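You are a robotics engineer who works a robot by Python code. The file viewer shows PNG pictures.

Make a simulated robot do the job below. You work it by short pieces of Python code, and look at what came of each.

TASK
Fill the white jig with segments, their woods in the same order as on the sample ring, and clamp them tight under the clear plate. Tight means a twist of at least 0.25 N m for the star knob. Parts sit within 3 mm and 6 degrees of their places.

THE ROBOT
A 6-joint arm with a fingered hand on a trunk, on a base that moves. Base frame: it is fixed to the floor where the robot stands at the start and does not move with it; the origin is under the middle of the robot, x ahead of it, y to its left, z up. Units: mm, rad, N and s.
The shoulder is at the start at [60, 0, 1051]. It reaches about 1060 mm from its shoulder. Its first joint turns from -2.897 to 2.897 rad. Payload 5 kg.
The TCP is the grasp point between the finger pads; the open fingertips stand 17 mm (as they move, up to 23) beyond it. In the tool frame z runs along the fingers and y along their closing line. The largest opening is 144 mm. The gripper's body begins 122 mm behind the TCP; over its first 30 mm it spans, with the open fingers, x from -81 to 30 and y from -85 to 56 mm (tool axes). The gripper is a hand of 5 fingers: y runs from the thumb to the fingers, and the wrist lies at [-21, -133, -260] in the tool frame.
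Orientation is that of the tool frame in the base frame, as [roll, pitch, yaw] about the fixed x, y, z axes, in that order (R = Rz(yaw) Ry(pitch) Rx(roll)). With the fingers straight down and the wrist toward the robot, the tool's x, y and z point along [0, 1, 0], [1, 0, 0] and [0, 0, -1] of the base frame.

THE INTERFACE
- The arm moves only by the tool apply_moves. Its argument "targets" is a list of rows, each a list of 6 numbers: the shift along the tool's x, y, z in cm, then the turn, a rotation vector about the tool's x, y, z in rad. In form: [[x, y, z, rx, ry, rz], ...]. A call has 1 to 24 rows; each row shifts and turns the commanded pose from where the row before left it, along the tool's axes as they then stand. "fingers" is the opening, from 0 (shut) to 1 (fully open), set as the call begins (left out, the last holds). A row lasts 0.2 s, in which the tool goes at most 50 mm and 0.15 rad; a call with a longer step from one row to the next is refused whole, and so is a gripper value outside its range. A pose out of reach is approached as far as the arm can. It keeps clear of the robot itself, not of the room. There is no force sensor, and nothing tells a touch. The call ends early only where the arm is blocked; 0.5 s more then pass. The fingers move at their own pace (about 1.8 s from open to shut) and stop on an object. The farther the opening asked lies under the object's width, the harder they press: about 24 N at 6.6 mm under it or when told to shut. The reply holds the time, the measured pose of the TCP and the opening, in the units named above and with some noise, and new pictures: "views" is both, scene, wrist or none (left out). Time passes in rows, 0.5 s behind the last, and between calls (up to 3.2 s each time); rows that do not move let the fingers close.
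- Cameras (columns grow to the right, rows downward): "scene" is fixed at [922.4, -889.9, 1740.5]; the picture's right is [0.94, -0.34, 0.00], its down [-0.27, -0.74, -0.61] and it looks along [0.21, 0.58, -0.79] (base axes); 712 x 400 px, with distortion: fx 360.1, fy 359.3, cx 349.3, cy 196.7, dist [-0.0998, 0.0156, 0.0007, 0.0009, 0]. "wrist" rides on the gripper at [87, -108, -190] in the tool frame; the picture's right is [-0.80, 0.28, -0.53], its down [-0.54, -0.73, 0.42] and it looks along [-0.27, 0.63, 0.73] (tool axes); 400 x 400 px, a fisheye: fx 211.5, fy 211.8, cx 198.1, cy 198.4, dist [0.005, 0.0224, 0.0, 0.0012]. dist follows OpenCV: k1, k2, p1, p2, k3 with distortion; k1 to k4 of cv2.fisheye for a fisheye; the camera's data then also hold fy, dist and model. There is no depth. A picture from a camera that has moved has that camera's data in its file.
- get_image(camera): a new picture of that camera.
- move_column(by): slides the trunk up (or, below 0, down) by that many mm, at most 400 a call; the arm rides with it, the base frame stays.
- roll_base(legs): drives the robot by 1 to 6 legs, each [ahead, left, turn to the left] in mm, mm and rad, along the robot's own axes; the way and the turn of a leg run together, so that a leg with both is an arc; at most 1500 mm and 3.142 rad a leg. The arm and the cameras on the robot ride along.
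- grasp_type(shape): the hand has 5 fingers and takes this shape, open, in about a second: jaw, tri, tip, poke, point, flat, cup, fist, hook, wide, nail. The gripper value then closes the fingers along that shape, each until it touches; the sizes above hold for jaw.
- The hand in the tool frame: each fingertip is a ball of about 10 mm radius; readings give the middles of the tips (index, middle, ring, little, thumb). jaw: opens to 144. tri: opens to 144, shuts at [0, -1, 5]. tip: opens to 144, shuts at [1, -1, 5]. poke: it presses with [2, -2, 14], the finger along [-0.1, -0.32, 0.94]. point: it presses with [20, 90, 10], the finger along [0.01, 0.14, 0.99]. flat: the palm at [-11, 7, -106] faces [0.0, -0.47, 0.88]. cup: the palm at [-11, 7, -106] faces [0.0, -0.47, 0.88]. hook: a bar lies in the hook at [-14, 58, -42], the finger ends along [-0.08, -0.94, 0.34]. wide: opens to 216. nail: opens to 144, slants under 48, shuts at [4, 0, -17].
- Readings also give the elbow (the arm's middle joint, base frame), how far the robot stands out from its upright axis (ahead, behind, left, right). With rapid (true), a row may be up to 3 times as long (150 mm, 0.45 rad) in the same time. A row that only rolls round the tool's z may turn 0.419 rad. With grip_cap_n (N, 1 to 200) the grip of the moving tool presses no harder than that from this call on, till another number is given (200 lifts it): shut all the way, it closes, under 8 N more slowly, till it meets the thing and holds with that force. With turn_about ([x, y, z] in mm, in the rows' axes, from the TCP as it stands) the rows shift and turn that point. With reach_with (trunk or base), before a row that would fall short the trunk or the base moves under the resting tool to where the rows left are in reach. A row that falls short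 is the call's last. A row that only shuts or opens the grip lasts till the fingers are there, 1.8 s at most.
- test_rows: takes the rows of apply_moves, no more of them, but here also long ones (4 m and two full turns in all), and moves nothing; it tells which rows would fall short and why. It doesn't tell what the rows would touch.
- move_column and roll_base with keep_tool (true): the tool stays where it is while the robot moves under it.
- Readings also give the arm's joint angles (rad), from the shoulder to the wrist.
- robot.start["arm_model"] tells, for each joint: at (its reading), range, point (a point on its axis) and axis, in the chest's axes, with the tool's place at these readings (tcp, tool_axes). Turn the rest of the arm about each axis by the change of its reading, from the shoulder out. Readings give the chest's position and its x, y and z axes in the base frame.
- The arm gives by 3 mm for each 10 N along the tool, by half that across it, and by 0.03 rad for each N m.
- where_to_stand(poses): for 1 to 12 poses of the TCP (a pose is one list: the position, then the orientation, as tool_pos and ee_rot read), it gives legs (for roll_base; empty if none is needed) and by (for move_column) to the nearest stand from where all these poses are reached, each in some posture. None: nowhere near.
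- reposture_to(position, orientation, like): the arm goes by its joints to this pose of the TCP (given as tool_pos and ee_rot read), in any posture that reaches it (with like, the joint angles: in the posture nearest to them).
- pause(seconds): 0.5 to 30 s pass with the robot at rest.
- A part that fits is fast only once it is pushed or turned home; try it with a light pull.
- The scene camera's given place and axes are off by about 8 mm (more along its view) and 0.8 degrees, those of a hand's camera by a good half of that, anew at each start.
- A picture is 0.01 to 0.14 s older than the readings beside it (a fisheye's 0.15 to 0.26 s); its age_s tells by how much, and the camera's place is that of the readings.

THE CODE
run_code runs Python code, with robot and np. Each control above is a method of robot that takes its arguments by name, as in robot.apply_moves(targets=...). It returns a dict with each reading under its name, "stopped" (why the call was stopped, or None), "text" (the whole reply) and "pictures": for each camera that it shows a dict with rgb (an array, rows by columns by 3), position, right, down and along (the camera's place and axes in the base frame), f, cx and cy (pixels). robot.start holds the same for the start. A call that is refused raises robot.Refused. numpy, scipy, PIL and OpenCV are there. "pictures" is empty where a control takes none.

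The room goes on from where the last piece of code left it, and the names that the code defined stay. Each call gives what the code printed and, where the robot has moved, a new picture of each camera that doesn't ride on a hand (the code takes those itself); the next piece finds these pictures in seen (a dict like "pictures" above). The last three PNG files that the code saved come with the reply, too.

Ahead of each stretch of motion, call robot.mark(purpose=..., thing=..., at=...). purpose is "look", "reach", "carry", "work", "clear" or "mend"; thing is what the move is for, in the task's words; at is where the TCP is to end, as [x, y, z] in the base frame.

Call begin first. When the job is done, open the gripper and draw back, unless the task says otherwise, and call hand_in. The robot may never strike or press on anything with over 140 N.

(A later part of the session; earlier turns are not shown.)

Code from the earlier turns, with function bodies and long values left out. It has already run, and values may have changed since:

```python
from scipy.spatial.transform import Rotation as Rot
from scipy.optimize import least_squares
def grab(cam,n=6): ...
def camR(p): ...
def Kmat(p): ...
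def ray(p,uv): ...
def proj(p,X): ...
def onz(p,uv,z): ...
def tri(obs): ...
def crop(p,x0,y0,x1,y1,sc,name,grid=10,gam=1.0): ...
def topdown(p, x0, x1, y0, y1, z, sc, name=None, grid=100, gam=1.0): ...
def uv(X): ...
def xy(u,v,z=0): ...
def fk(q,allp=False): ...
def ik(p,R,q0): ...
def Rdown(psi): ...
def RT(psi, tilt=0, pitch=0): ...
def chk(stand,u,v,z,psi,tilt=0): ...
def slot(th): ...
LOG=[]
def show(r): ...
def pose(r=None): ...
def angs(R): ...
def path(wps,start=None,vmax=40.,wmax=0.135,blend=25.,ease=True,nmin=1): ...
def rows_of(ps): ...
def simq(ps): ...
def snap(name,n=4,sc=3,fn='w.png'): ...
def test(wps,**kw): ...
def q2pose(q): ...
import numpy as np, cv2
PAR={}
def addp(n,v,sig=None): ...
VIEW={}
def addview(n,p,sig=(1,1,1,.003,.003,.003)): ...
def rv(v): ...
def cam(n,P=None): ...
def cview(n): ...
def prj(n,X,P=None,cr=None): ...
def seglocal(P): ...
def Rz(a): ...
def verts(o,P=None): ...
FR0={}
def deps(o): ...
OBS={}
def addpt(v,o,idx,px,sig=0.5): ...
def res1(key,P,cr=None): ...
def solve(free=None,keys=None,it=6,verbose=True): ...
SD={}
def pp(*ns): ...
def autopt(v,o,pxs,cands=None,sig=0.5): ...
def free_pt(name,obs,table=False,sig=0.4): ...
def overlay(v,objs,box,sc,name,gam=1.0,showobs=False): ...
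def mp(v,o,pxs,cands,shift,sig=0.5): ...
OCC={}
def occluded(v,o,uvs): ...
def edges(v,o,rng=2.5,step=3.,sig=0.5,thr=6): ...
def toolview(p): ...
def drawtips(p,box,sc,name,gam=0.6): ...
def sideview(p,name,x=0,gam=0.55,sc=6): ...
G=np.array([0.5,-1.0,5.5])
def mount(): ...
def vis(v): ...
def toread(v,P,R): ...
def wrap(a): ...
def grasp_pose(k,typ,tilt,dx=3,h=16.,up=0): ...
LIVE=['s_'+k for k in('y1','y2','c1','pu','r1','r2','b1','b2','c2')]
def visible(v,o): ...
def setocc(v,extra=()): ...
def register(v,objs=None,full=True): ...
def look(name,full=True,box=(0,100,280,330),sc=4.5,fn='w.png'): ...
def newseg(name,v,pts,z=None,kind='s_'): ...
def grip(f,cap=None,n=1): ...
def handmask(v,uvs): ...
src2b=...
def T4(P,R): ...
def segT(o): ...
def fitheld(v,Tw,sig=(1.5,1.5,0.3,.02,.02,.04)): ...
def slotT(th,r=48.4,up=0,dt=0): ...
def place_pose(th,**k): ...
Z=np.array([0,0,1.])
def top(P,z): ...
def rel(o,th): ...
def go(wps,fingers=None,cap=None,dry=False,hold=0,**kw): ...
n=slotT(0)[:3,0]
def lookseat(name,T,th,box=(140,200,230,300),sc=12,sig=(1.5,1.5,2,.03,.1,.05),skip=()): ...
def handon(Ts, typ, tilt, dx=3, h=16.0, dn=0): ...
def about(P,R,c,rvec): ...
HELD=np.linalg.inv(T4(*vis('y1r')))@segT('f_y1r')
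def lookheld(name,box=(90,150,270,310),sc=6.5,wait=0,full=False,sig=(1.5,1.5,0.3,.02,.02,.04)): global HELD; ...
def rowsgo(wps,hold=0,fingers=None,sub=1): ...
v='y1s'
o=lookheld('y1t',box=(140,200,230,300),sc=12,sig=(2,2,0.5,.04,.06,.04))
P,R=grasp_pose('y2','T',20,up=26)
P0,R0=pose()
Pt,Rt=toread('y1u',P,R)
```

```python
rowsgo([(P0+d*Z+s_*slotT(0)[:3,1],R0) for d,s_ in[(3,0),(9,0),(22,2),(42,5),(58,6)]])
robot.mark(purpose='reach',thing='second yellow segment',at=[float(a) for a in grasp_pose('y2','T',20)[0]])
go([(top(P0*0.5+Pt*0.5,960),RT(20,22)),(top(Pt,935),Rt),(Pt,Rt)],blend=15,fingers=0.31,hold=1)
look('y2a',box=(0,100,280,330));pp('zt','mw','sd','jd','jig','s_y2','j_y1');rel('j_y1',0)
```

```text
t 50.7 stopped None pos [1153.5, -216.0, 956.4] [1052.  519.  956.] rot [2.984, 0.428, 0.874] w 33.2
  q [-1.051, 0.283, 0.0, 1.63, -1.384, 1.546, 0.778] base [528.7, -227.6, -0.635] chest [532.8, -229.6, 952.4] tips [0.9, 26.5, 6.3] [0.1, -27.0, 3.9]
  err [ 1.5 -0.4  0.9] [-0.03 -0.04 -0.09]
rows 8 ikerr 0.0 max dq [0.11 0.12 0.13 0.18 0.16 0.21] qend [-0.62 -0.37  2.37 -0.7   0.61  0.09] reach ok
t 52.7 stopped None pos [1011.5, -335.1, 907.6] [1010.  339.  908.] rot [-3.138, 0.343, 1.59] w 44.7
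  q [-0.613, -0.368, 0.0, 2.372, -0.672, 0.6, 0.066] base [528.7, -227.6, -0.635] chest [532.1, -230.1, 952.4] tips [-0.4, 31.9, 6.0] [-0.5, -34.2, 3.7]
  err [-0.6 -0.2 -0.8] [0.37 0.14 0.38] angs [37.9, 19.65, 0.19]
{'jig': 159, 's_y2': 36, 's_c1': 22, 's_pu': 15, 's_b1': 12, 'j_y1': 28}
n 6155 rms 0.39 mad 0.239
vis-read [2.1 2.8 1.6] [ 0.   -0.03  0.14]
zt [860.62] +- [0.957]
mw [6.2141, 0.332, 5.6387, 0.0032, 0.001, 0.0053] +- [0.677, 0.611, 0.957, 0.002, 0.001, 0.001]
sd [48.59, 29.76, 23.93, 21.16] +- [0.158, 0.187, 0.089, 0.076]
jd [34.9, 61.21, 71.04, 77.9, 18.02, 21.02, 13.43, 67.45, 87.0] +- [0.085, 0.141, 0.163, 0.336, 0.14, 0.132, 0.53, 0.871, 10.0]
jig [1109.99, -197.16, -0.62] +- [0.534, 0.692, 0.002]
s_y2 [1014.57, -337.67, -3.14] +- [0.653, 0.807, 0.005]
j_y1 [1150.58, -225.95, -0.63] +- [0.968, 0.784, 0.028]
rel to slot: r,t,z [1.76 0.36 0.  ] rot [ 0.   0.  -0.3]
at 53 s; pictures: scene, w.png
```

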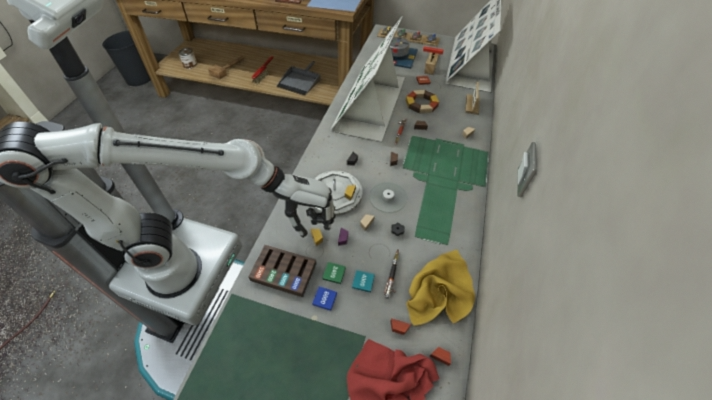

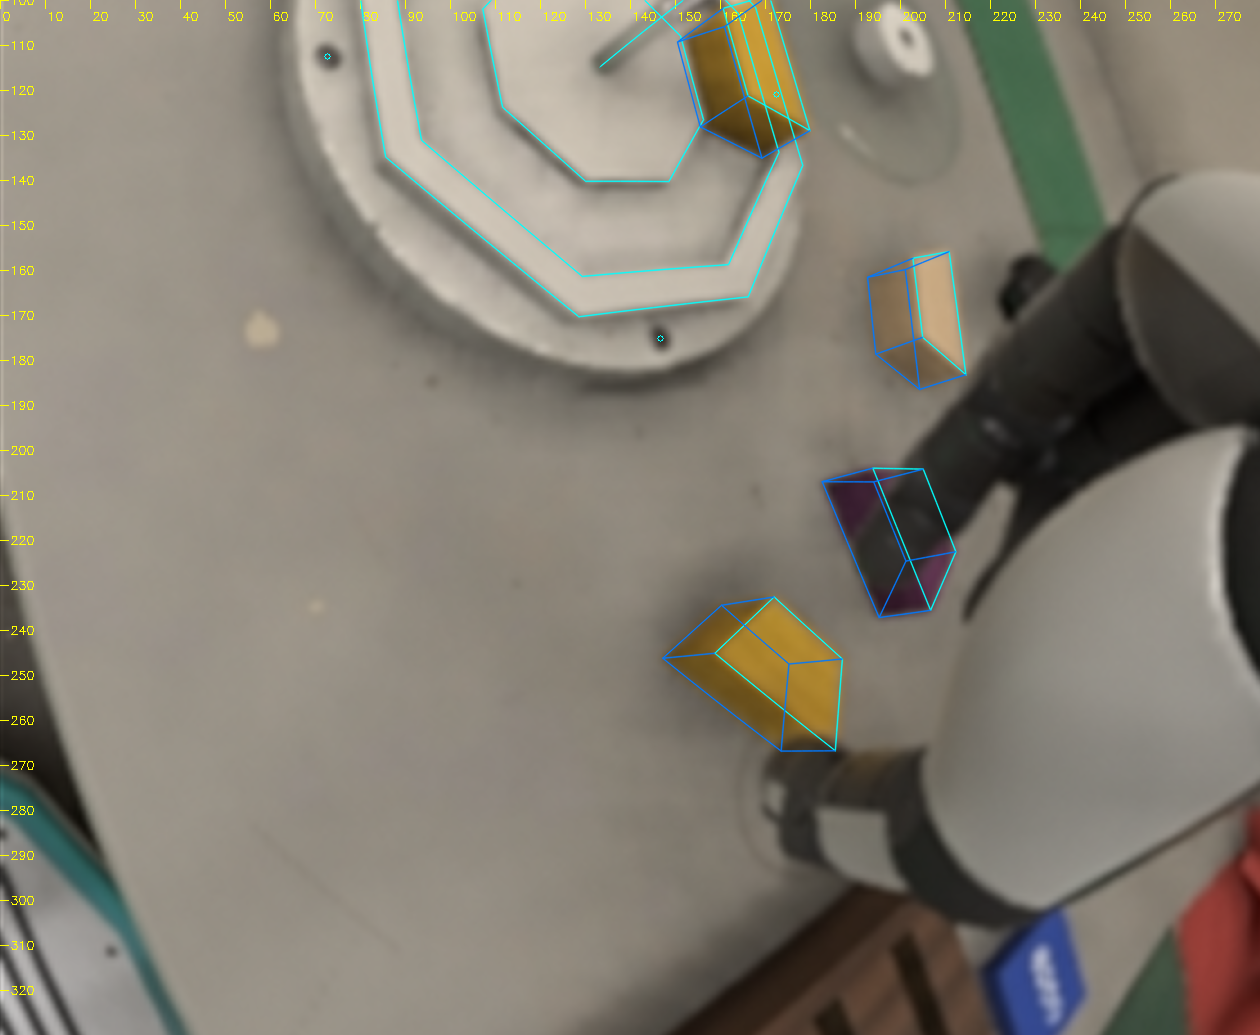

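```python
src2c=src2b.replace("    I=[];Jx=[]","    if o[:2]=='j_': E=[e for e in E if max(e[:2])<4]\n    I=[];Jx=[]")
exec(src2c)
edges('y2a','j_y1',2)
def sceneview(name,objs):
    p=grab('scene',10);addview(name,p,1e-3*np.array([1,1,1,.001,.001,.001]))
    for o in objs: edges(name,o,2,step=2)
sceneview('S3',['j_y1']);solve(it=2);pp('jd');rel('j_y1',0)
def pick(k,typ,tilt,v,h=17,dx=3,cap=12):
    global HELD
    P,R=grasp_pose(k,typ,tilt,h=h,dx=dx)
    go([toread(v,P,R)],vmax=12)
    r=grip(0,cap,n=2)
    name=k+'_g%d'%len(VIEW);p=snap(name,n=6,fn=None);p['held']=True;addview(name,p,(2,2,2,.004,.004,.004));LIVE.remove('s_'+k)
    hull=cv2.convexHull(prj(name,verts('s_'+k)).astype(np.float32))
    objs=[q for q in ['jig']+LIVE if visible(name,q)]
    PAR['v_'+name][:]=PAR['v_'+v]
    for rng in(4,3,2):
        setocc(name,[('x',hull)]);ns=[edges(name,q,rng=rng) for q in objs]
        solve(free=['v_'+name],keys=[(name,q,'e') for q in objs],it=3,verbose=False)
    Pv,Rv=vis(name);print(dict(zip(objs,ns)),'vis-read',(Pv-p['P']).round(1),'vis-target',(Pv-P).round(1),'sd',SD['v_'+name][:3].round(2))
    OCC[name]=[];o,HELD=fitheld(name,segT('s_'+k),sig=(2.5,2.5,0.2,.01,.01,.05))
    for t in np.array(p['r']['fingertips'])[[0,4]]: print('tip in seg frame',(np.linalg.inv(HELD)@np.r_[t,1])[:3].round(1))
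    overlay(name,[o],(140,200,230,300),10,'w.png',gam=0.7)
    return name
vg=pick('y2','T',20,'y2a')
```

```text
n 6147 rms 0.387 mad 0.238
jd [34.9, 61.21, 71.04, 77.88, 18.04, 21.04, 13.75, 67.47, 87.0] +- [0.085, 0.141, 0.163, 0.335, 0.14, 0.132, 0.48, 0.871, 10.0]
rel to slot: r,t,z [ 1.13 -0.05  0.  ] rot [ 0.   0.  -0.3]
rows 4 ikerr 0.0 max dq [0.   0.01 0.01 0.04 0.02 0.06] qend [-0.62 -0.33  2.41 -0.77  0.54  0.22] reach ok
t 53.8 stopped None pos [1013.0, -335.6, 879.8] [1012.  339.  880.] rot [3.142, 0.351, 1.573] w 44.7
  q [-0.627, -0.328, 0.0, 2.414, -0.789, 0.534, 0.239] base [528.7, -227.6, -0.635] chest [532.1, -230.1, 952.4] tips [-0.4, 31.9, 6.0] [-0.5, -34.2, 3.7]
  err [-0.5  0.5 -1.6] [-0.11 -0.01 -0.09] angs [36.99, 20.11, 0.02]
t 55.9 stopped None pos [1012.9, -335.6, 880.0] [1012.  339.  880.] rot [3.14, 0.351, 1.572] w 18.9
  q [-0.627, -0.328, 0.0, 2.416, -0.789, 0.534, 0.241] base [528.7, -227.6, -0.635] chest [532.1, -230.1, 952.4] tips [1.1, 18.2, 6.1] [0.0, -22.5, 4.1]
{'jig': 166, 's_c1': 19, 's_pu': 3, 's_b1': 14, 'j_y1': 18} vis-read [ 1.2  1.9 -0.5] vis-target [-1.4 -0.4 -3.5] sd [0.17 0.47 0.39]
held fit n 35 rms 0.3 shift(n,t,z) [ 1.45  0.42 -0.  ] rot deg [ 0.5 -0.1 -0.3]
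tip in seg frame [-19.2  -3.3  12.8]
tip in seg frame [21.5 -2.8 15. ]
at 56 s; pictures: scene, w.png
```

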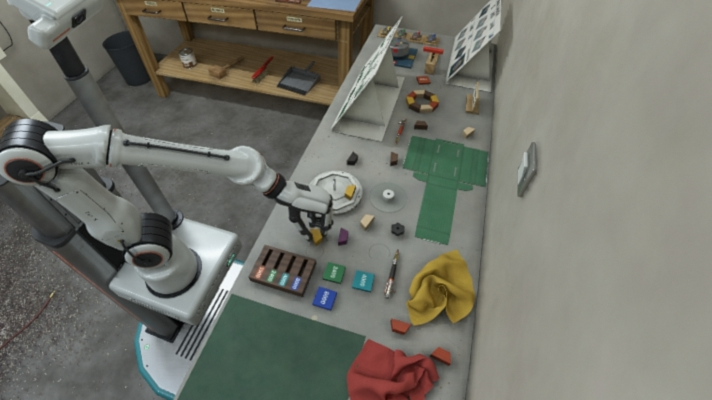

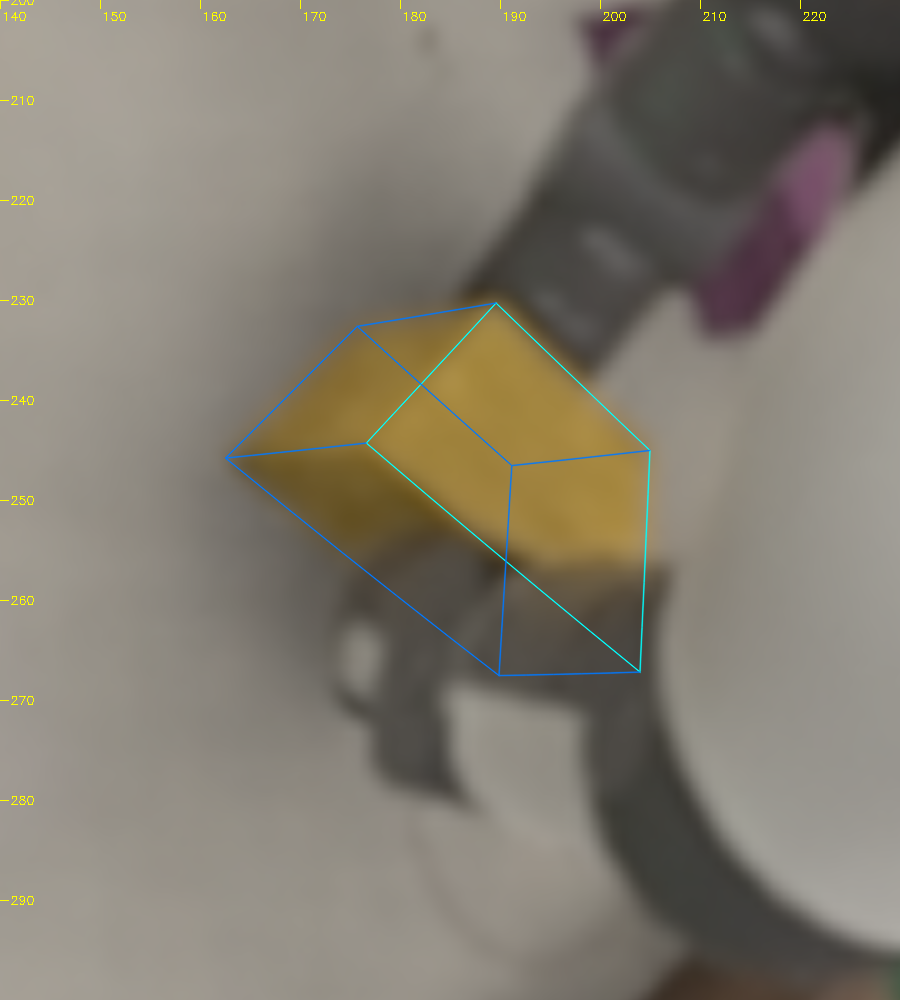

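```python
robot.mark(purpose='mend',thing='second yellow segment',at=[float(a) for a in pose()[0]+[0,0,4]])
Tseg=T4(*vis(vg))@HELD
addp('s_y2b',[Tseg[0,3],Tseg[1,3],np.arctan2(Tseg[1,0],Tseg[0,0])]);LIVE.append('s_y2b')
r=grip(0.225)
P0,R0=pose();rowsgo([(P0+4.2*Z,R0)],hold=2)
def seeat(k,v=None,held=True):
    name=k+'_g%d'%len(VIEW);p=snap(name,n=6,fn=None);p['held']=held;addview(name,p,(2,2,2,.004,.004,.004))
    hull=cv2.convexHull(prj(name,verts('s_'+k)).astype(np.float32))
    objs=[q for q in ['jig']+LIVE if visible(name,q) and (q!='s_'+k or not held)]
    if v: PAR['v_'+name][:]=PAR['v_'+v]
    for rng in(4,3,2):
        setocc(name,[('s_'+k,hull)]);ns=[edges(name,q,rng=rng) for q in objs]
        solve(free=['v_'+name],keys=[(name,q,'e') for q in objs],it=3,verbose=False)
    Pv,Rv=vis(name);print(dict(zip(objs,ns)),'vis-read',(Pv-p['P']).round(1),'sd',SD['v_'+name][:3].round(2))
    Tt=np.linalg.inv(segT('s_'+k))@T4(Pv,Rv);print('G in seg frame',(Tt@np.r_[G,1])[:3].round(1))
    return name
v=seeat('y2b',vg)
def close(k,v,cap=12):
    global HELD
    r=grip(0,cap,n=2);name=seeat(k,v);LIVE.remove('s_'+k)
    OCC[name]=[];o,HELD=fitheld(name,segT('s_'+k),sig=(2.5,2.5,0.2,.01,.01,.05))
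    for t in np.array(r['fingertips'])[[0,4]]: print('tip in seg frame',(np.linalg.inv(HELD)@np.r_[t,1])[:3].round(1))
    overlay(name,[o],(140,200,230,300),10,'w.png',gam=0.7)
    return name
```

```text
t 57.4 stopped None pos [1012.9, -335.6, 880.0] [1012.  339.  880.] rot [3.14, 0.351, 1.572] w 31.9
  q [-0.627, -0.328, 0.0, 2.414, -0.789, 0.534, 0.239] base [528.7, -227.6, -0.635] chest [532.1, -230.1, 952.4] tips [0.0, 27.1, 5.6] [0.7, -28.1, 3.6]
t 58.2 stopped None pos [1012.7, -335.1, 885.6] [1011.  340.  886.] rot [3.14, 0.351, 1.572] w 31.9
  q [-0.627, -0.337, 0.0, 2.409, -0.777, 0.546, 0.222] base [528.7, -227.6, -0.635] chest [532.0, -230.1, 952.4] tips [0.0, 27.1, 5.6] [0.7, -28.1, 3.6]
  err [-0.2  0.5  1.4] [0. 0. 0.]
{'jig': 159, 's_c1': 20, 's_pu': 3, 's_b1': 14, 'j_y1': 18} vis-read [ 1.4  2.  -2.1] sd [0.17 0.48 0.4 ]
G in seg frame [ 0.1 -3.6 17.5]
at 58 s; pictures: scene
```

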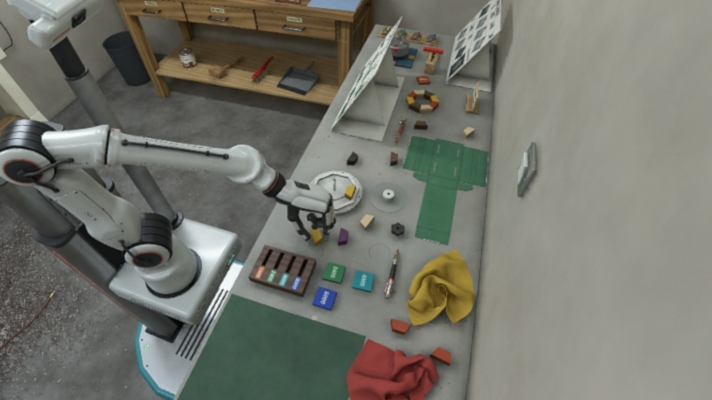

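```python
vg=close('y2b',v);LIVE.remove('s_y2') if 's_y2' in LIVE else None
robot.mark(purpose='carry',thing='second yellow segment',at=[float(a) for a in place_pose(180)[0]])
P0,R0=pose();P1,R1=toread(vg,*place_pose(180,up=11,r=47.6));nn=slotT(180)[:3,0]
go([(top(P0,925),R0),(top(P1,945)+10*nn,R1),(P1+12*Z,R1),(P1,R1)],vmax=35,blend=15,hold=2)
o=lookheld('y2h',box=(120,150,260,310),sc=7.5);rel(o,180)
```

```text
t 59.7 stopped None pos [1012.9, -335.2, 885.6] [1011.  340.  886.] rot [3.14, 0.351, 1.572] w 20.9
  q [-0.628, -0.335, 0.0, 2.409, -0.778, 0.546, 0.222] base [528.7, -227.6, -0.635] chest [532.1, -230.1, 952.4] tips [1.4, 18.9, 4.5] [0.5, -20.5, 3.5]
{'jig': 161, 's_c1': 20, 's_pu': 4, 's_b1': 14, 'j_y1': 18} vis-read [ 0.9  2.  -1.8] sd [0.17 0.48 0.4 ]
G in seg frame [ 0.4 -3.4 17.9]
held fit n 35 rms 0.37 shift(n,t,z) [ 0.02  0.08 -0.  ] rot deg [ 0.4 -0.2 -0.2]
tip in seg frame [-19.5  -4.7  18.6]
tip in seg frame [19.9 -4.  19.7]
rows 9 ikerr 0.0 max dq [0.13 0.11 0.12 0.17 0.17 0.23] qend [-1.13  0.15  1.85 -1.2   1.46  0.89] reach ok
t 62.1 stopped None pos [1072.3, -167.2, 908.2] [958. 510. 908.] rot [3.138, 0.348, 0.947] w 20.9
  q [-1.127, 0.152, 0.0, 1.85, -1.199, 1.459, 0.887] base [528.7, -227.6, -0.635] chest [532.5, -229.6, 952.4] tips [1.4, 18.9, 4.5] [0.5, -20.5, 3.5]
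  err [-1.5  0.5 -2.2] [-0.12  0.22 -0.19] angs [1.2, 19.94, -0.19]
{'jig': 79, 's_c1': 0, 's_pu': 0, 's_b1': 26, 'j_y1': 12}
vis-read [ 3.   0.7 -2. ] [0.06 0.01 0.08] sd [0.62 0.54 0.84]
held fit n 34 rms 0.51 shift(n,t,z) [ 0.32 -0.13 -0.02] rot deg [-0.2 -1.   0.2]
tip in seg frame [-19.5  -4.5  19. ]
tip in seg frame [19.9 -4.  19.4]
rel to slot: r,t,z [-0.98  0.08  8.63] rot [-0.  -1.1  0.1]
at 62 s; pictures: scene, w.png
```

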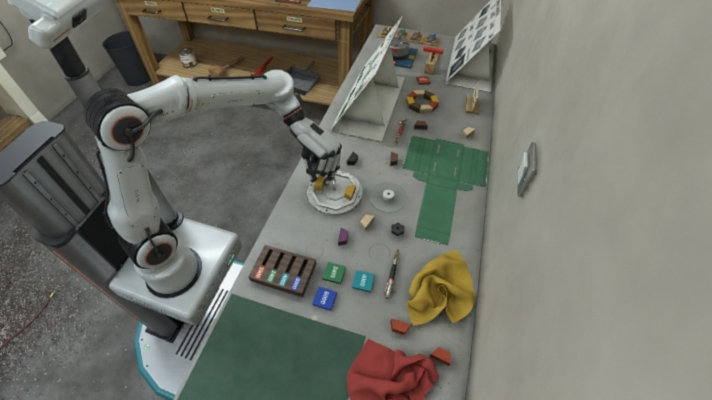

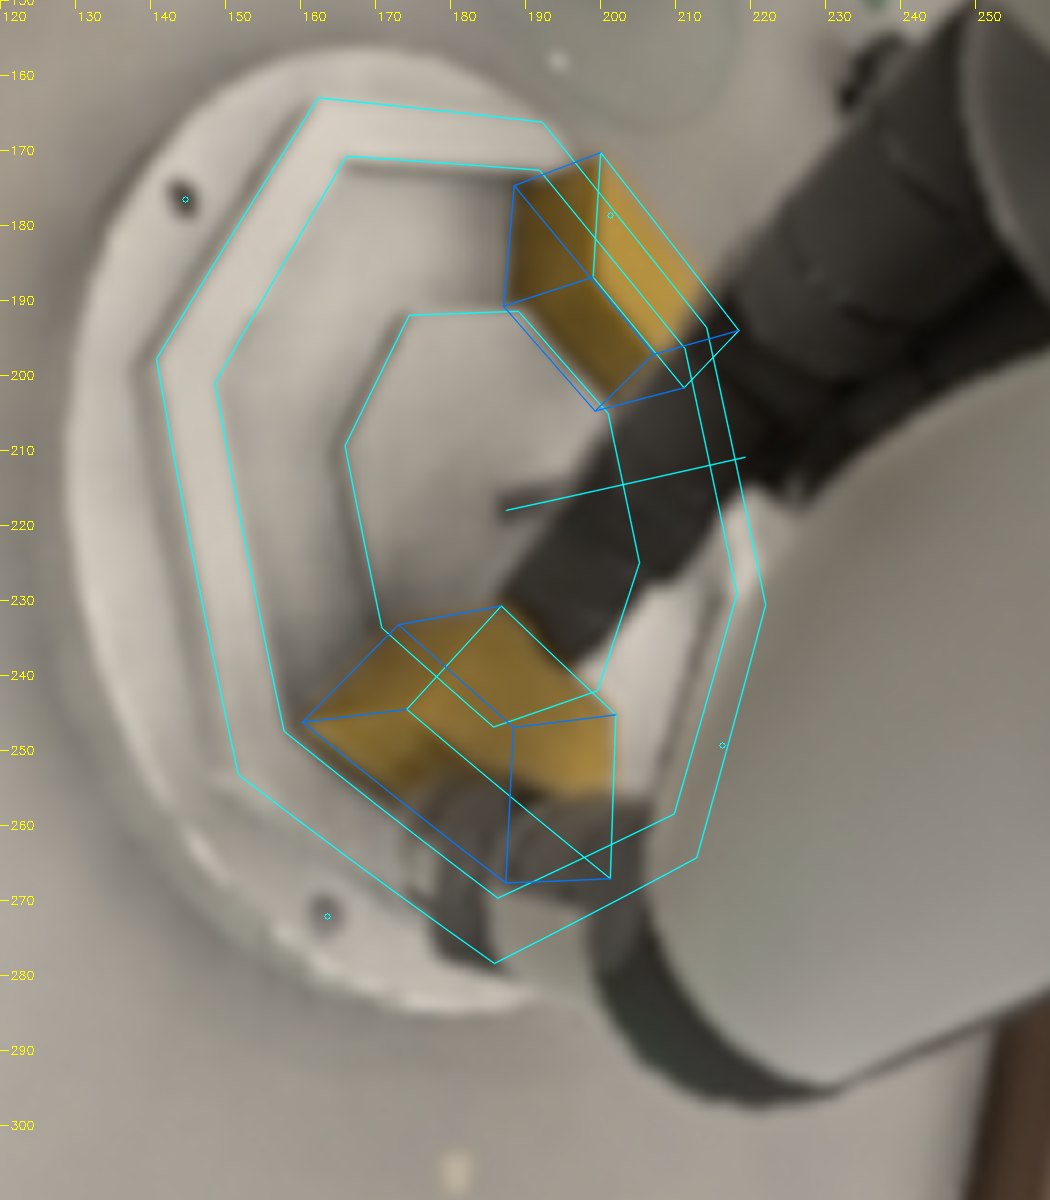

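```python
v='y2h'
rowsgo([toread(v,*place_pose(180,up=u_,r=r_)) for r_,u_ in[(47.3,4.8),(49.9,4.2),(49.4,1.5)]],hold=2,sub=2)
o=lookheld('y2i',box=(140,200,230,300),sc=10,sig=(2,2,0.3,.03,.04,.04));rel(o,180)
```

```text
t 63.9 stopped None pos [1071.8, -167.4, 902.4] [958. 509. 902.] rot [3.117, 0.352, 0.94] w 21.4
  q [-1.143, 0.155, 0.0, 1.868, -1.222, 1.456, 0.922] base [528.7, -227.6, -0.635] chest [532.5, -229.9, 952.5] tips [0.6, 18.6, 6.3] [-0.2, -20.2, 3.0]
  err [ 1.7 -1.9  1.3] [-0.19  0.07  0.09]
{'jig': 76, 's_c1': 0, 's_pu': 0, 's_b1': 26, 'j_y1': 12}
vis-read [ 1.4  2.4 -0.3] [-0.01 -0.    0.05] sd [0.61 0.57 0.89]
held fit n 33 rms 0.5 shift(n,t,z) [-0.87 -0.35 -0.07] rot deg [-3.1 -1.3 -0.2]
tip in seg frame [-17.9  -3.8  17.8]
tip in seg frame [21.  -4.1 19.5]
rel to slot: r,t,z [ 0.19 -0.1   4.42] rot [-2.8 -1.2 -0.1]
at 64 s; pictures: scene, w.png
```

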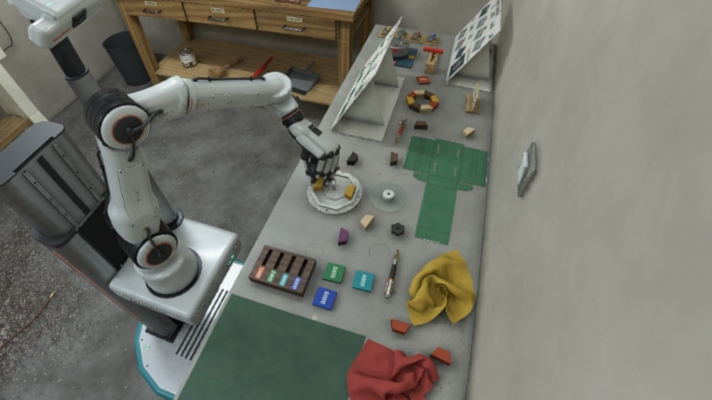

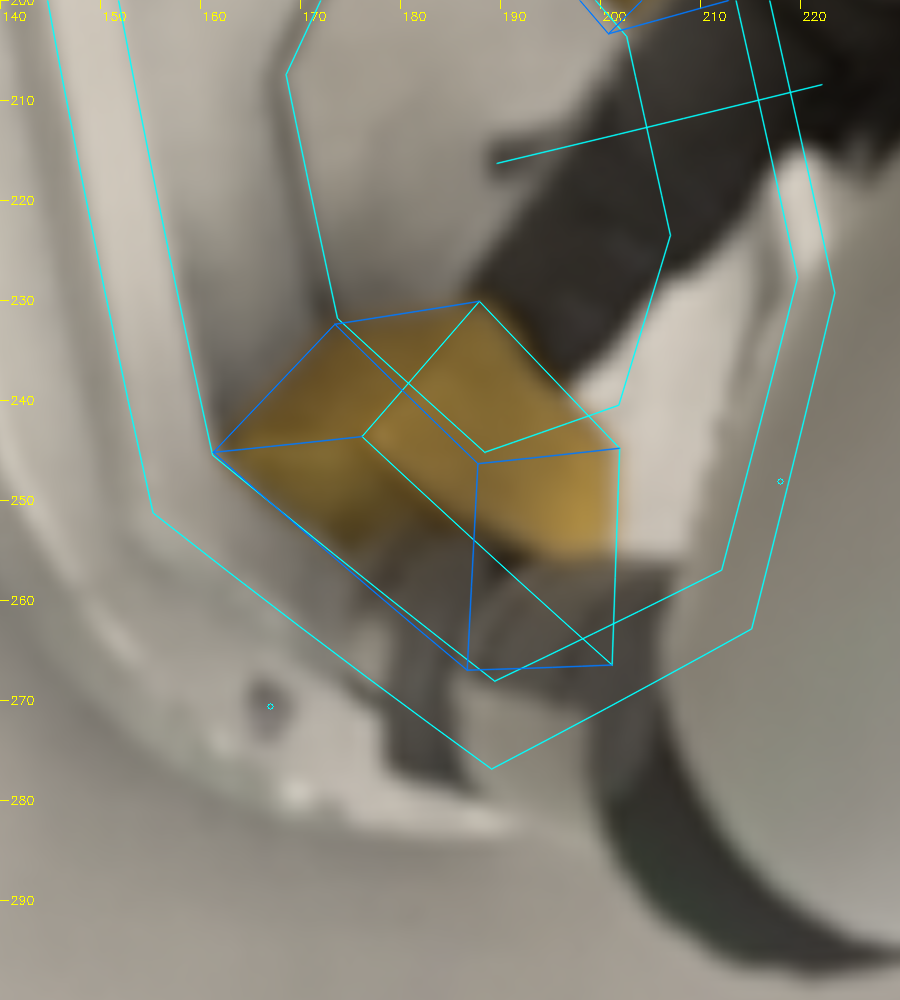

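```python
def blob(v,c,rad,dark=True):
    img=VIEW[v]['rgb'].mean(2) if dark else (VIEW[v]['rgb'][...,0]*2-VIEW[v]['rgb'][...,2])
    R_=int(rad+2.5);x0,y0=int(round(c[0])),int(round(c[1]))
    if min(x0,y0)<R_+1 or x0>img.shape[1]-R_-2 or y0>img.shape[0]-R_-2: return None
    X,Y=np.meshgrid(np.arange(x0-R_,x0+R_+1),np.arange(y0-R_,y0+R_+1));I=img[Y,X];m=np.hypot(X-c[0],Y-c[1])<R_+0.5;X,Y,I=X[m],Y[m],I[m]
    def f(a):
        dx=X-a[0];dy=Y-a[1];d=np.sqrt((dx*a[2]+dy*a[3])**2+(dy*a[4])**2+1e-9)
        s=1/(1+np.exp(np.clip((d-1)*rad/0.6,-30,30)));A=np.c_[s,np.ones_like(s),X-x0,Y-y0];co=np.linalg.lstsq(A,I,rcond=None)[0];f.co=co
        return A@co-I
    s=least_squares(f,[c[0],c[1],1/rad,0,1/rad]);r=f(s.x)
    if np.hypot(*(s.x[:2]-c))>2 or (f.co[0]>-18 if dark else f.co[0]<10) or r.std()>abs(f.co[0])*0.2: return None
    return s.x[:2]
def screws(v):
    Vx=verts('jig');pos,R=cam(v);idx=[];px=[]
    for i in range(40,44):
        c=prj(v,Vx[i])[0];d=Vx[i]-pos;dist=np.linalg.norm(d);out=(Vx[i]-Vx[45])[:2];out/=np.linalg.norm(out)
        if (d[:2]@out)/(-d[2])>0.35 or occluded(v,'jig',c+np.array([[0,0],[4,0],[-4,0],[0,4],[0,-4]])).any(): continue
        b=blob(v,c,3.2/dist*211)
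        if b is not None: idx.append(i);px.append(b)
    OBS.pop((v,'jig','p'),None)
    if idx: addpt(v,'jig',idx,px,0.25)
    for o,rr in(('t_sp1',4.),):
        X=verts(o)[0];c=prj(v,X)[0];dist=np.linalg.norm(X-pos)
        if dist<330 and not occluded(v,o,c[None]).any():
            b=blob(v,c,rr/dist*211,False)
            if b is not None: addpt(v,o,0,b,0.25);idx.append(o)
    return idx
for v in VIEW:
    if VIEW[v]['model']=='fisheye' and v not in('0','1','T','a','y1a') and (v,'jig','e') in OBS:
        print(v,screws(v),end='; ')
solve(it=3);pp('zt','mw','sd','jd','jig')
for v in('y2h','y2i','y1h','y1j','y1s','y1t'): print(v,(vis(v)[0]-VIEW[v]['P']).round(1),SD['v_'+v][:3].round(2),vis(v)[0].round(1))
print([ (l['time_s'],l['fingertips'][1:3]) for l in LOG[-3:]])
crop(VIEW['y2h'],145,215,215,280,13,'a.png',gam=0.7);crop(VIEW['y2i'],145,215,215,280,13,'b.png',gam=0.7);
```

```text
y1b [42, 't_sp1']; y1c [41, 42, 't_sp1']; y1d [41, 42, 't_sp1']; y1e [41, 42]; y1f [41, 42]; y1h [41, 42, 't_sp1']; y1i [41, 42, 't_sp1']; y1j [41, 42, 't_sp1']; y1k [41, 42, 't_sp1']; y1l [41, 42, 't_sp1']; y1m [41, 42, 't_sp1']; y1n [41, 42, 't_sp1']; y1o [41, 42, 't_sp1']; y1p [41, 42, 't_sp1']; y1q [41, 42, 't_sp1']; y1r [41, 42, 't_sp1']; y1s [41, 42, 't_sp1']; y1t [41, 42, 't_sp1']; y1u [41, 42, 't_sp1']; y2a [42, 43, 't_sp1']; y2_g27 [42, 43, 't_sp1']; y2b_g28 [42, 43, 't_sp1']; y2b_g29 [42, 43, 't_sp1']; y2h [41, 42, 't_sp1']; y2i [41, 42, 't_sp1']; n 7173 rms 0.39 mad 0.236
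zt [860.45] +- [0.928]
mw [6.2799, 0.1026, 5.4677, 0.0033, 0.0006, 0.0048] +- [0.671, 0.6, 0.929, 0.002, 0.001, 0.001]
sd [48.63, 29.79, 23.97, 21.23] +- [0.15, 0.179, 0.085, 0.069]
jd [34.91, 61.22, 71.06, 78.11, 18.23, 21.23, 13.61, 67.72, 87.0] +- [0.079, 0.131, 0.152, 0.171, 0.098, 0.09, 0.101, 0.865, 10.0]
jig [1110.27, -197.11, -0.63] +- [0.507, 0.63, 0.002]
y2h [ 3.   0.8 -1.7] [0.58 0.54 0.62] [1075.3 -166.4  906.5]
y2i [ 1.7  1.9 -0.8] [0.57 0.53 0.61] [1073.5 -165.5  901.6]
y1h [ 2.9  2.  -1.4] [0.37 0.33 0.32] [1153.4 -224.1  906.6]
y1j [ 2.   1.2 -0.9] [0.37 0.32 0.32] [1152.8 -221.1  898.1]
y1s [ 1.9  1.1 -2.5] [0.41 0.34 0.37] [1149.9 -217.8  903.4]
y1t [ 2.7  1.8 -1.6] [0.4  0.33 0.37] [1151.  -217.4  897.3]
[(59.7, [[-12.0, -5.8, -75.6], [-35.1, -10.2, -87.2]]), (62.1, [[-12.5, -2.9, -84.0], [-34.6, -7.7, -92.6]]), (63.9, [[-12.5, -2.9, -84.0], [-34.6, -7.7, -92.6]])]
at 64 s; pictures: a.png, b.png
```

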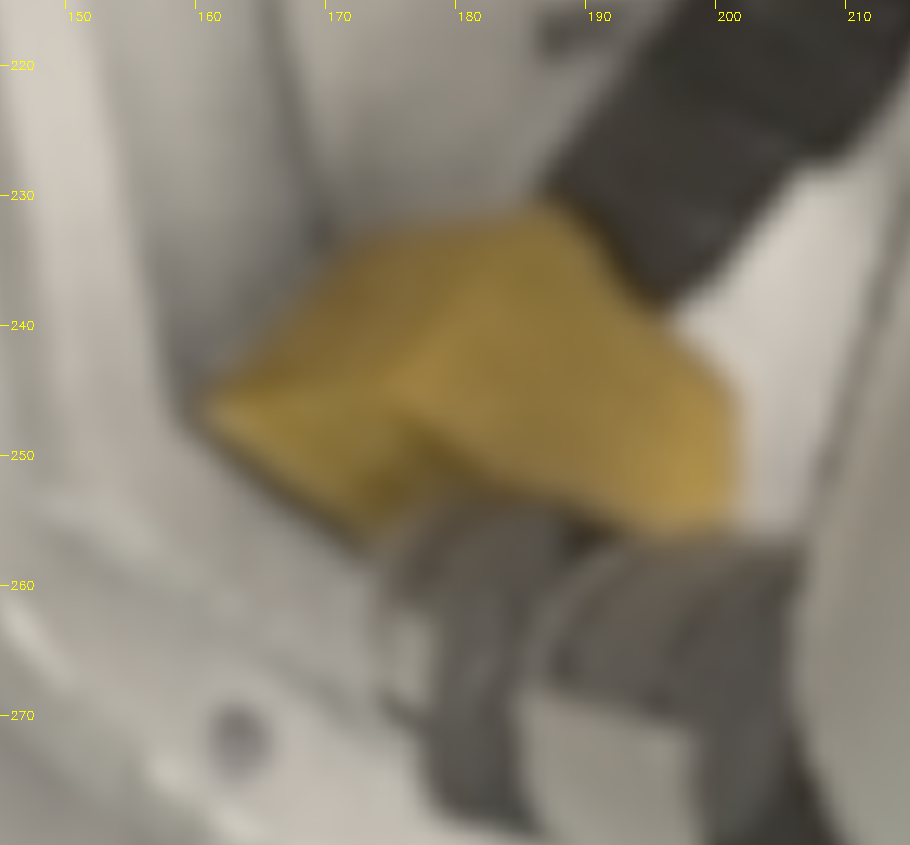

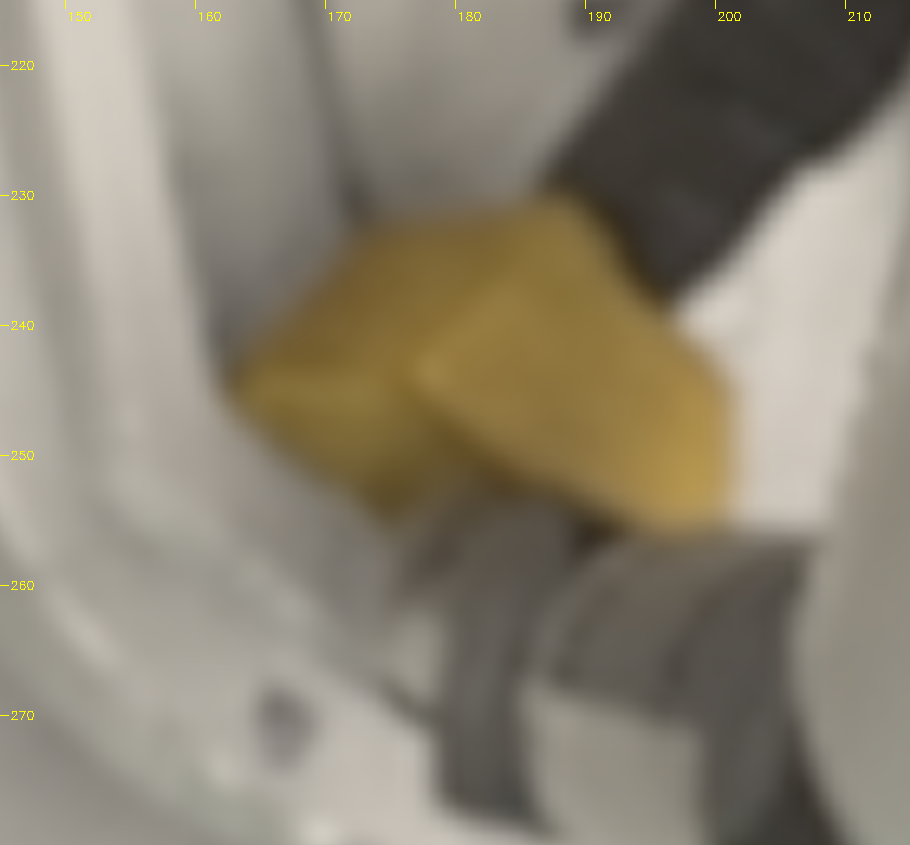

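```python
P0,R0=pose();nn=slotT(180)[:3,0]
robot.mark(purpose='carry',thing='second yellow segment',at=[float(a) for a in place_pose(180)[0]])
rowsgo([(P0+3.2*Z+0.3*nn,R0),(P0+3.2*Z+2.2*nn,R0),(P0-0.5*Z+1.8*nn,R0)],hold=2,sub=2)
src2d=src2c.replace("    I=[];Jx=[]","    if INJIG[0] and o[:2]=='f_': E=[e for e in E if e[:2] not in((4,5),(6,7))]\n    I=[];Jx=[]");INJIG=[True]
exec(src2d)
def lookheld(name,box=(90,150,270,310),sc=6.5,wait=0,full=False,sig=(1.5,1.5,0.3,.02,.02,.04),inj=False):
    global HELD
    if wait: show(robot.pause(seconds=wait))
    p=snap(name,n=6,fn=None);p['held']=True;addview(name,p,(1.5,1.5,1.2,.003,.003,.003))
    o='f_'+name;Tw=T4(*vis(name))@HELD;FR0[o]=Tw[:3,:3];addp(o,np.r_[Tw[:3,3],0,0,0])
    hull=cv2.convexHull(prj(name,verts(o)).astype(np.float32))
    objs=[q for q in ['jig']+LIVE if visible(name,q)]
    for rng in(4,3,2):
        setocc(name,[(o,hull)]);ns=[edges(name,q,rng=rng) for q in objs]
        if rng==2: sc_=screws(name)
        solve(free=['v_'+name],keys=[k for k in OBS if k[0]==name],it=3,verbose=False)
    if full: solve(it=2)
    print(dict(zip(objs,ns)),sc_);Pv,Rv=vis(name);print('vis',Pv.round(1),'vis-read',(Pv-p['P']).round(1),np.degrees(Rot.from_matrix(Rv@p['R'].T).as_rotvec()).round(2),'sd',SD['v_'+name][:3].round(2))
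    OCC[name]=[];INJIG[0]=inj;o,H2=fitheld(name,T4(Pv,Rv)@HELD,sig);HELD=H2;INJIG[0]=False
    print('tips in seg frame',[(np.linalg.inv(HELD)@np.r_[t,1])[:3].round(1).tolist() for t in np.array(p['r']['fingertips'])[[0,4]]])
    overlay(name,[q for q in objs if q[0]=='j']+[o],box,sc,'w.png',gam=0.8)
    return o
o=lookheld('y2j',box=(140,200,230,300),sc=10,sig=(2,2,0.3,.04,.04,.04),inj=True);rel(o,180)
crop(VIEW['y2j'],145,215,215,280,13,'b.png',gam=0.7);
```

```text
t 65.6 stopped None pos [1071.3, -166.9, 902.4] [957. 509. 902.] rot [3.117, 0.352, 0.94] w 20.9
  q [-1.145, 0.155, 0.0, 1.868, -1.222, 1.457, 0.923] base [528.7, -227.6, -0.635] chest [532.4, -230.0, 952.5] tips [1.0, 20.5, 6.0] [-0.5, -19.8, 3.9]
  err [ 1.  -0.6  0.5] [0. 0. 0.]
{'jig': 77, 's_c1': 0, 's_pu': 0, 's_b1': 26, 'j_y1': 12} [41, 42, 't_sp1']
vis [1072.9 -164.8  902.1] vis-read [ 1.6  2.1 -0.3] [-0.09 -0.09  0.13] sd [0.46 0.39 0.48]
held fit n 25 rms 0.38 shift(n,t,z) [-0.13 -0.05 -0.  ] rot deg [ 0.9 -0.9 -1.1]
tips in seg frame [[-19.3, -4.4, 18.4], [21.0, -2.8, 18.5]]
rel to slot: r,t,z [0.61 0.1  4.68] rot [-1.9 -2.  -1. ]
at 66 s; pictures: scene, w.png, b.png
```

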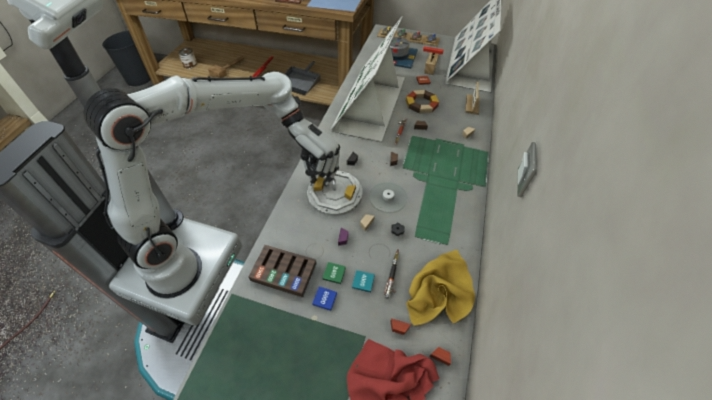

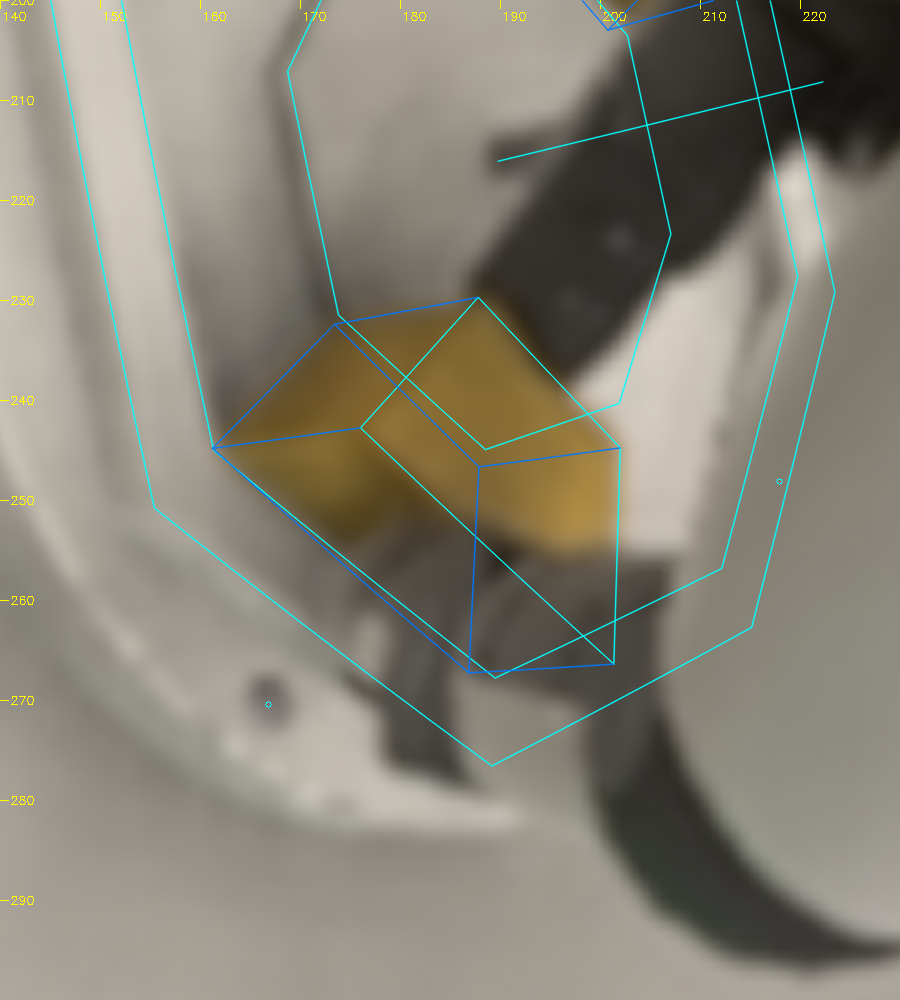

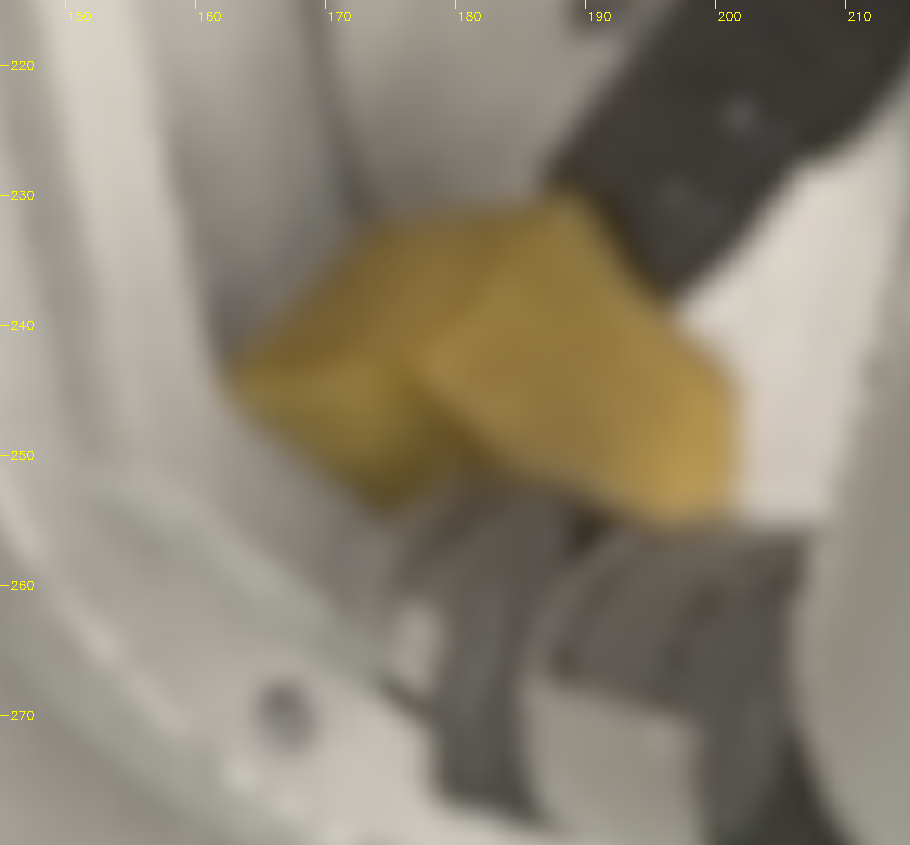

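```python
P0,R0=pose()
rowsgo([(P0-2.3*nn,R0)],hold=2,sub=2)
o=lookheld('y2k',box=(140,200,230,300),sc=10,sig=(2,2,0.3,.04,.04,.04),inj=True);rel(o,180)
crop(VIEW['y2k'],145,215,215,280,13,'b.png',gam=0.7);
```

```text
t 66.5 stopped None pos [1071.7, -167.8, 902.1] [958. 509. 902.] rot [3.12, 0.353, 0.943] w 20.9
  q [-1.141, 0.155, 0.0, 1.869, -1.22, 1.454, 0.922] base [528.7, -227.6, -0.635] chest [532.4, -229.8, 952.4] tips [1.0, 20.5, 6.0] [-0.5, -19.8, 3.9]
  err [-1.5  0.4 -0.3] [0.05 0.16 0.11]
{'jig': 74, 's_c1': 0, 's_pu': 0, 's_b1': 26, 'j_y1': 12} [41, 42, 't_sp1']
vis [1073.5 -165.5  901.5] vis-read [ 1.8  2.3 -0.6] [-0.01 -0.15  0.01] sd [0.46 0.4  0.49]
held fit n 25 rms 0.49 shift(n,t,z) [ 0.53 -0.55 -0.09] rot deg [-1.2 -1.1  0.9]
tips in seg frame [[-19.6, -3.9, 18.8], [20.8, -2.9, 18.2]]
rel to slot: r,t,z [ 0.31 -0.22  4.06] rot [-3.2 -3.2 -0.2]
at 67 s; pictures: scene, w.png, b.png
```

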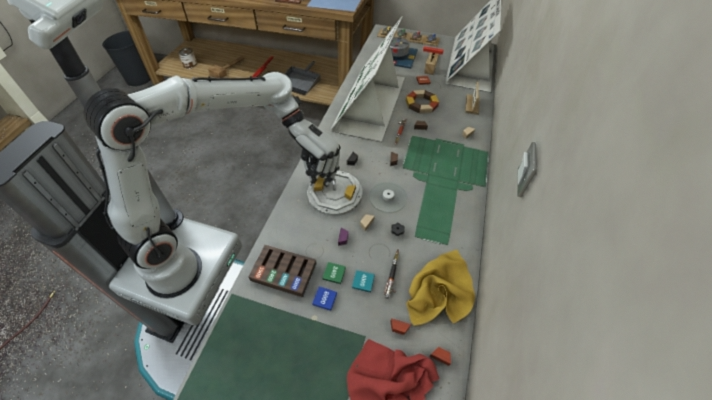

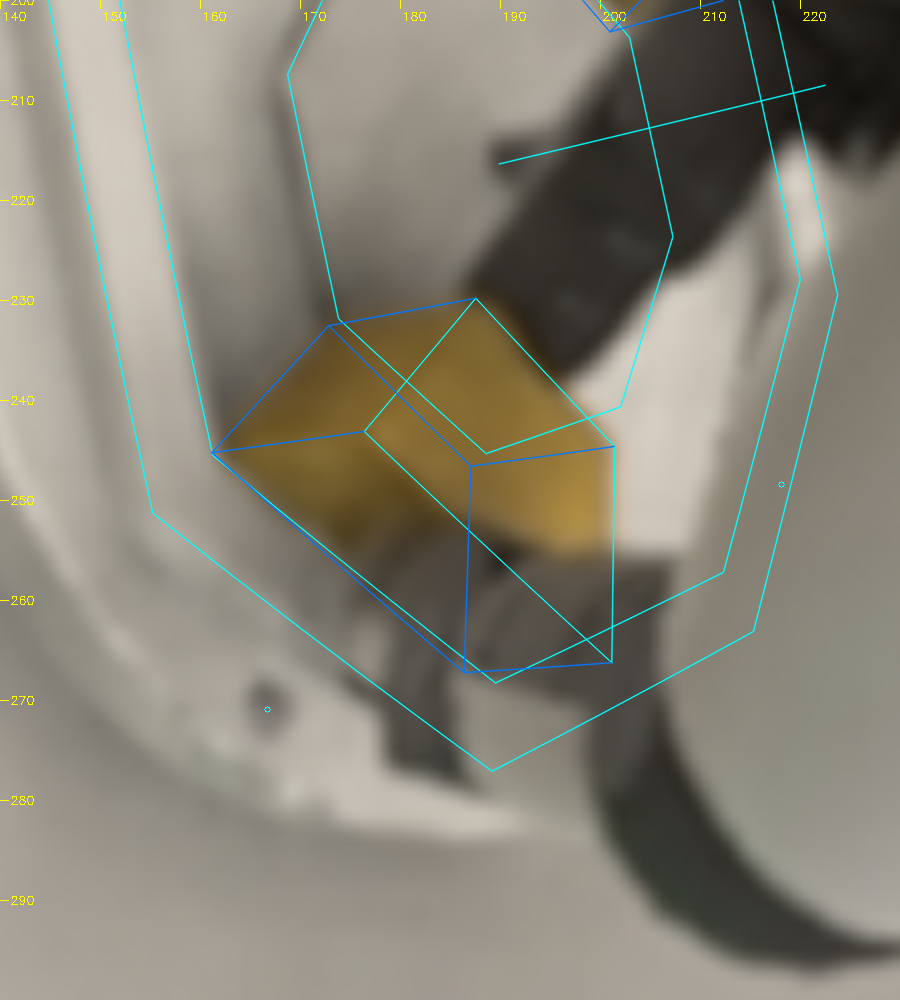

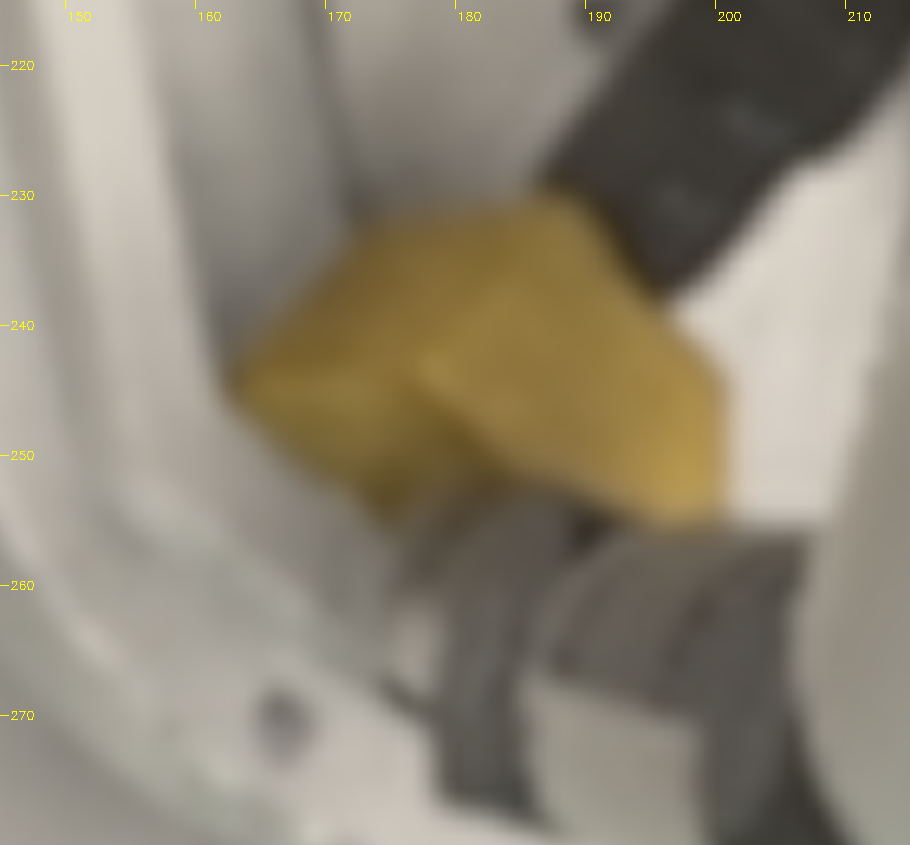

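```python
robot.mark(purpose='mend',thing='second yellow segment',at=[float(a) for a in place_pose(180)[0]])
v='y2k';Pv,Rv=vis(v)
off=np.array([0,0,2.7])-0.5*nn*0   # the commanded pose lies about 2.7 mm under the blocked one
def pl(**k):
    P,R=toread(v,*place_pose(180,**k));return P+off,R
rowsgo([pl(r=48.0,up=6,dt=0.2),pl(r=47.7,up=6,dt=0.9),pl(r=47.8,up=1.0,dt=0.9)],hold=2,sub=2)
o=lookheld('y2l',box=(140,200,230,300),sc=10,sig=(2,2,0.3,.04,.04,.04),inj=True);rel(o,180)
crop(VIEW['y2l'],145,215,215,280,13,'b.png',gam=0.7);
```

```text
t 68.2 stopped None pos [1072.2, -167.5, 900.9] [958. 509. 901.] rot [3.06, 0.401, 0.921] w 20.4
  q [-1.18, 0.185, 0.0, 1.866, -1.306, 1.513, 0.949] base [528.7, -227.6, -0.635] chest [532.6, -229.6, 952.4] tips [2.3, 16.0, 4.7] [2.0, -19.6, 3.0]
  err [ 1.1 -0.3 -0.6] [ 0.36 -0.19 -0.14]
{'jig': 72, 's_c1': 0, 's_pu': 0, 's_b1': 26, 'j_y1': 13} [41, 42, 't_sp1']
vis [1073.1 -165.7  899.7] vis-read [ 0.9  1.8 -1.2] [-0.12 -0.15  0.03] sd [0.45 0.37 0.47]
held fit n 22 rms 0.31 shift(n,t,z) [ 0.55 -1.32 -0.1 ] rot deg [-4.6 -1.5 -1. ]
tips in seg frame [[-15.0, -6.0, 19.2], [20.6, -5.3, 17.2]]
rel to slot: r,t,z [-0.29 -0.03  2.42] rot [-4.9 -1.5 -1.1]
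at 68 s; pictures: scene, w.png, b.png
```

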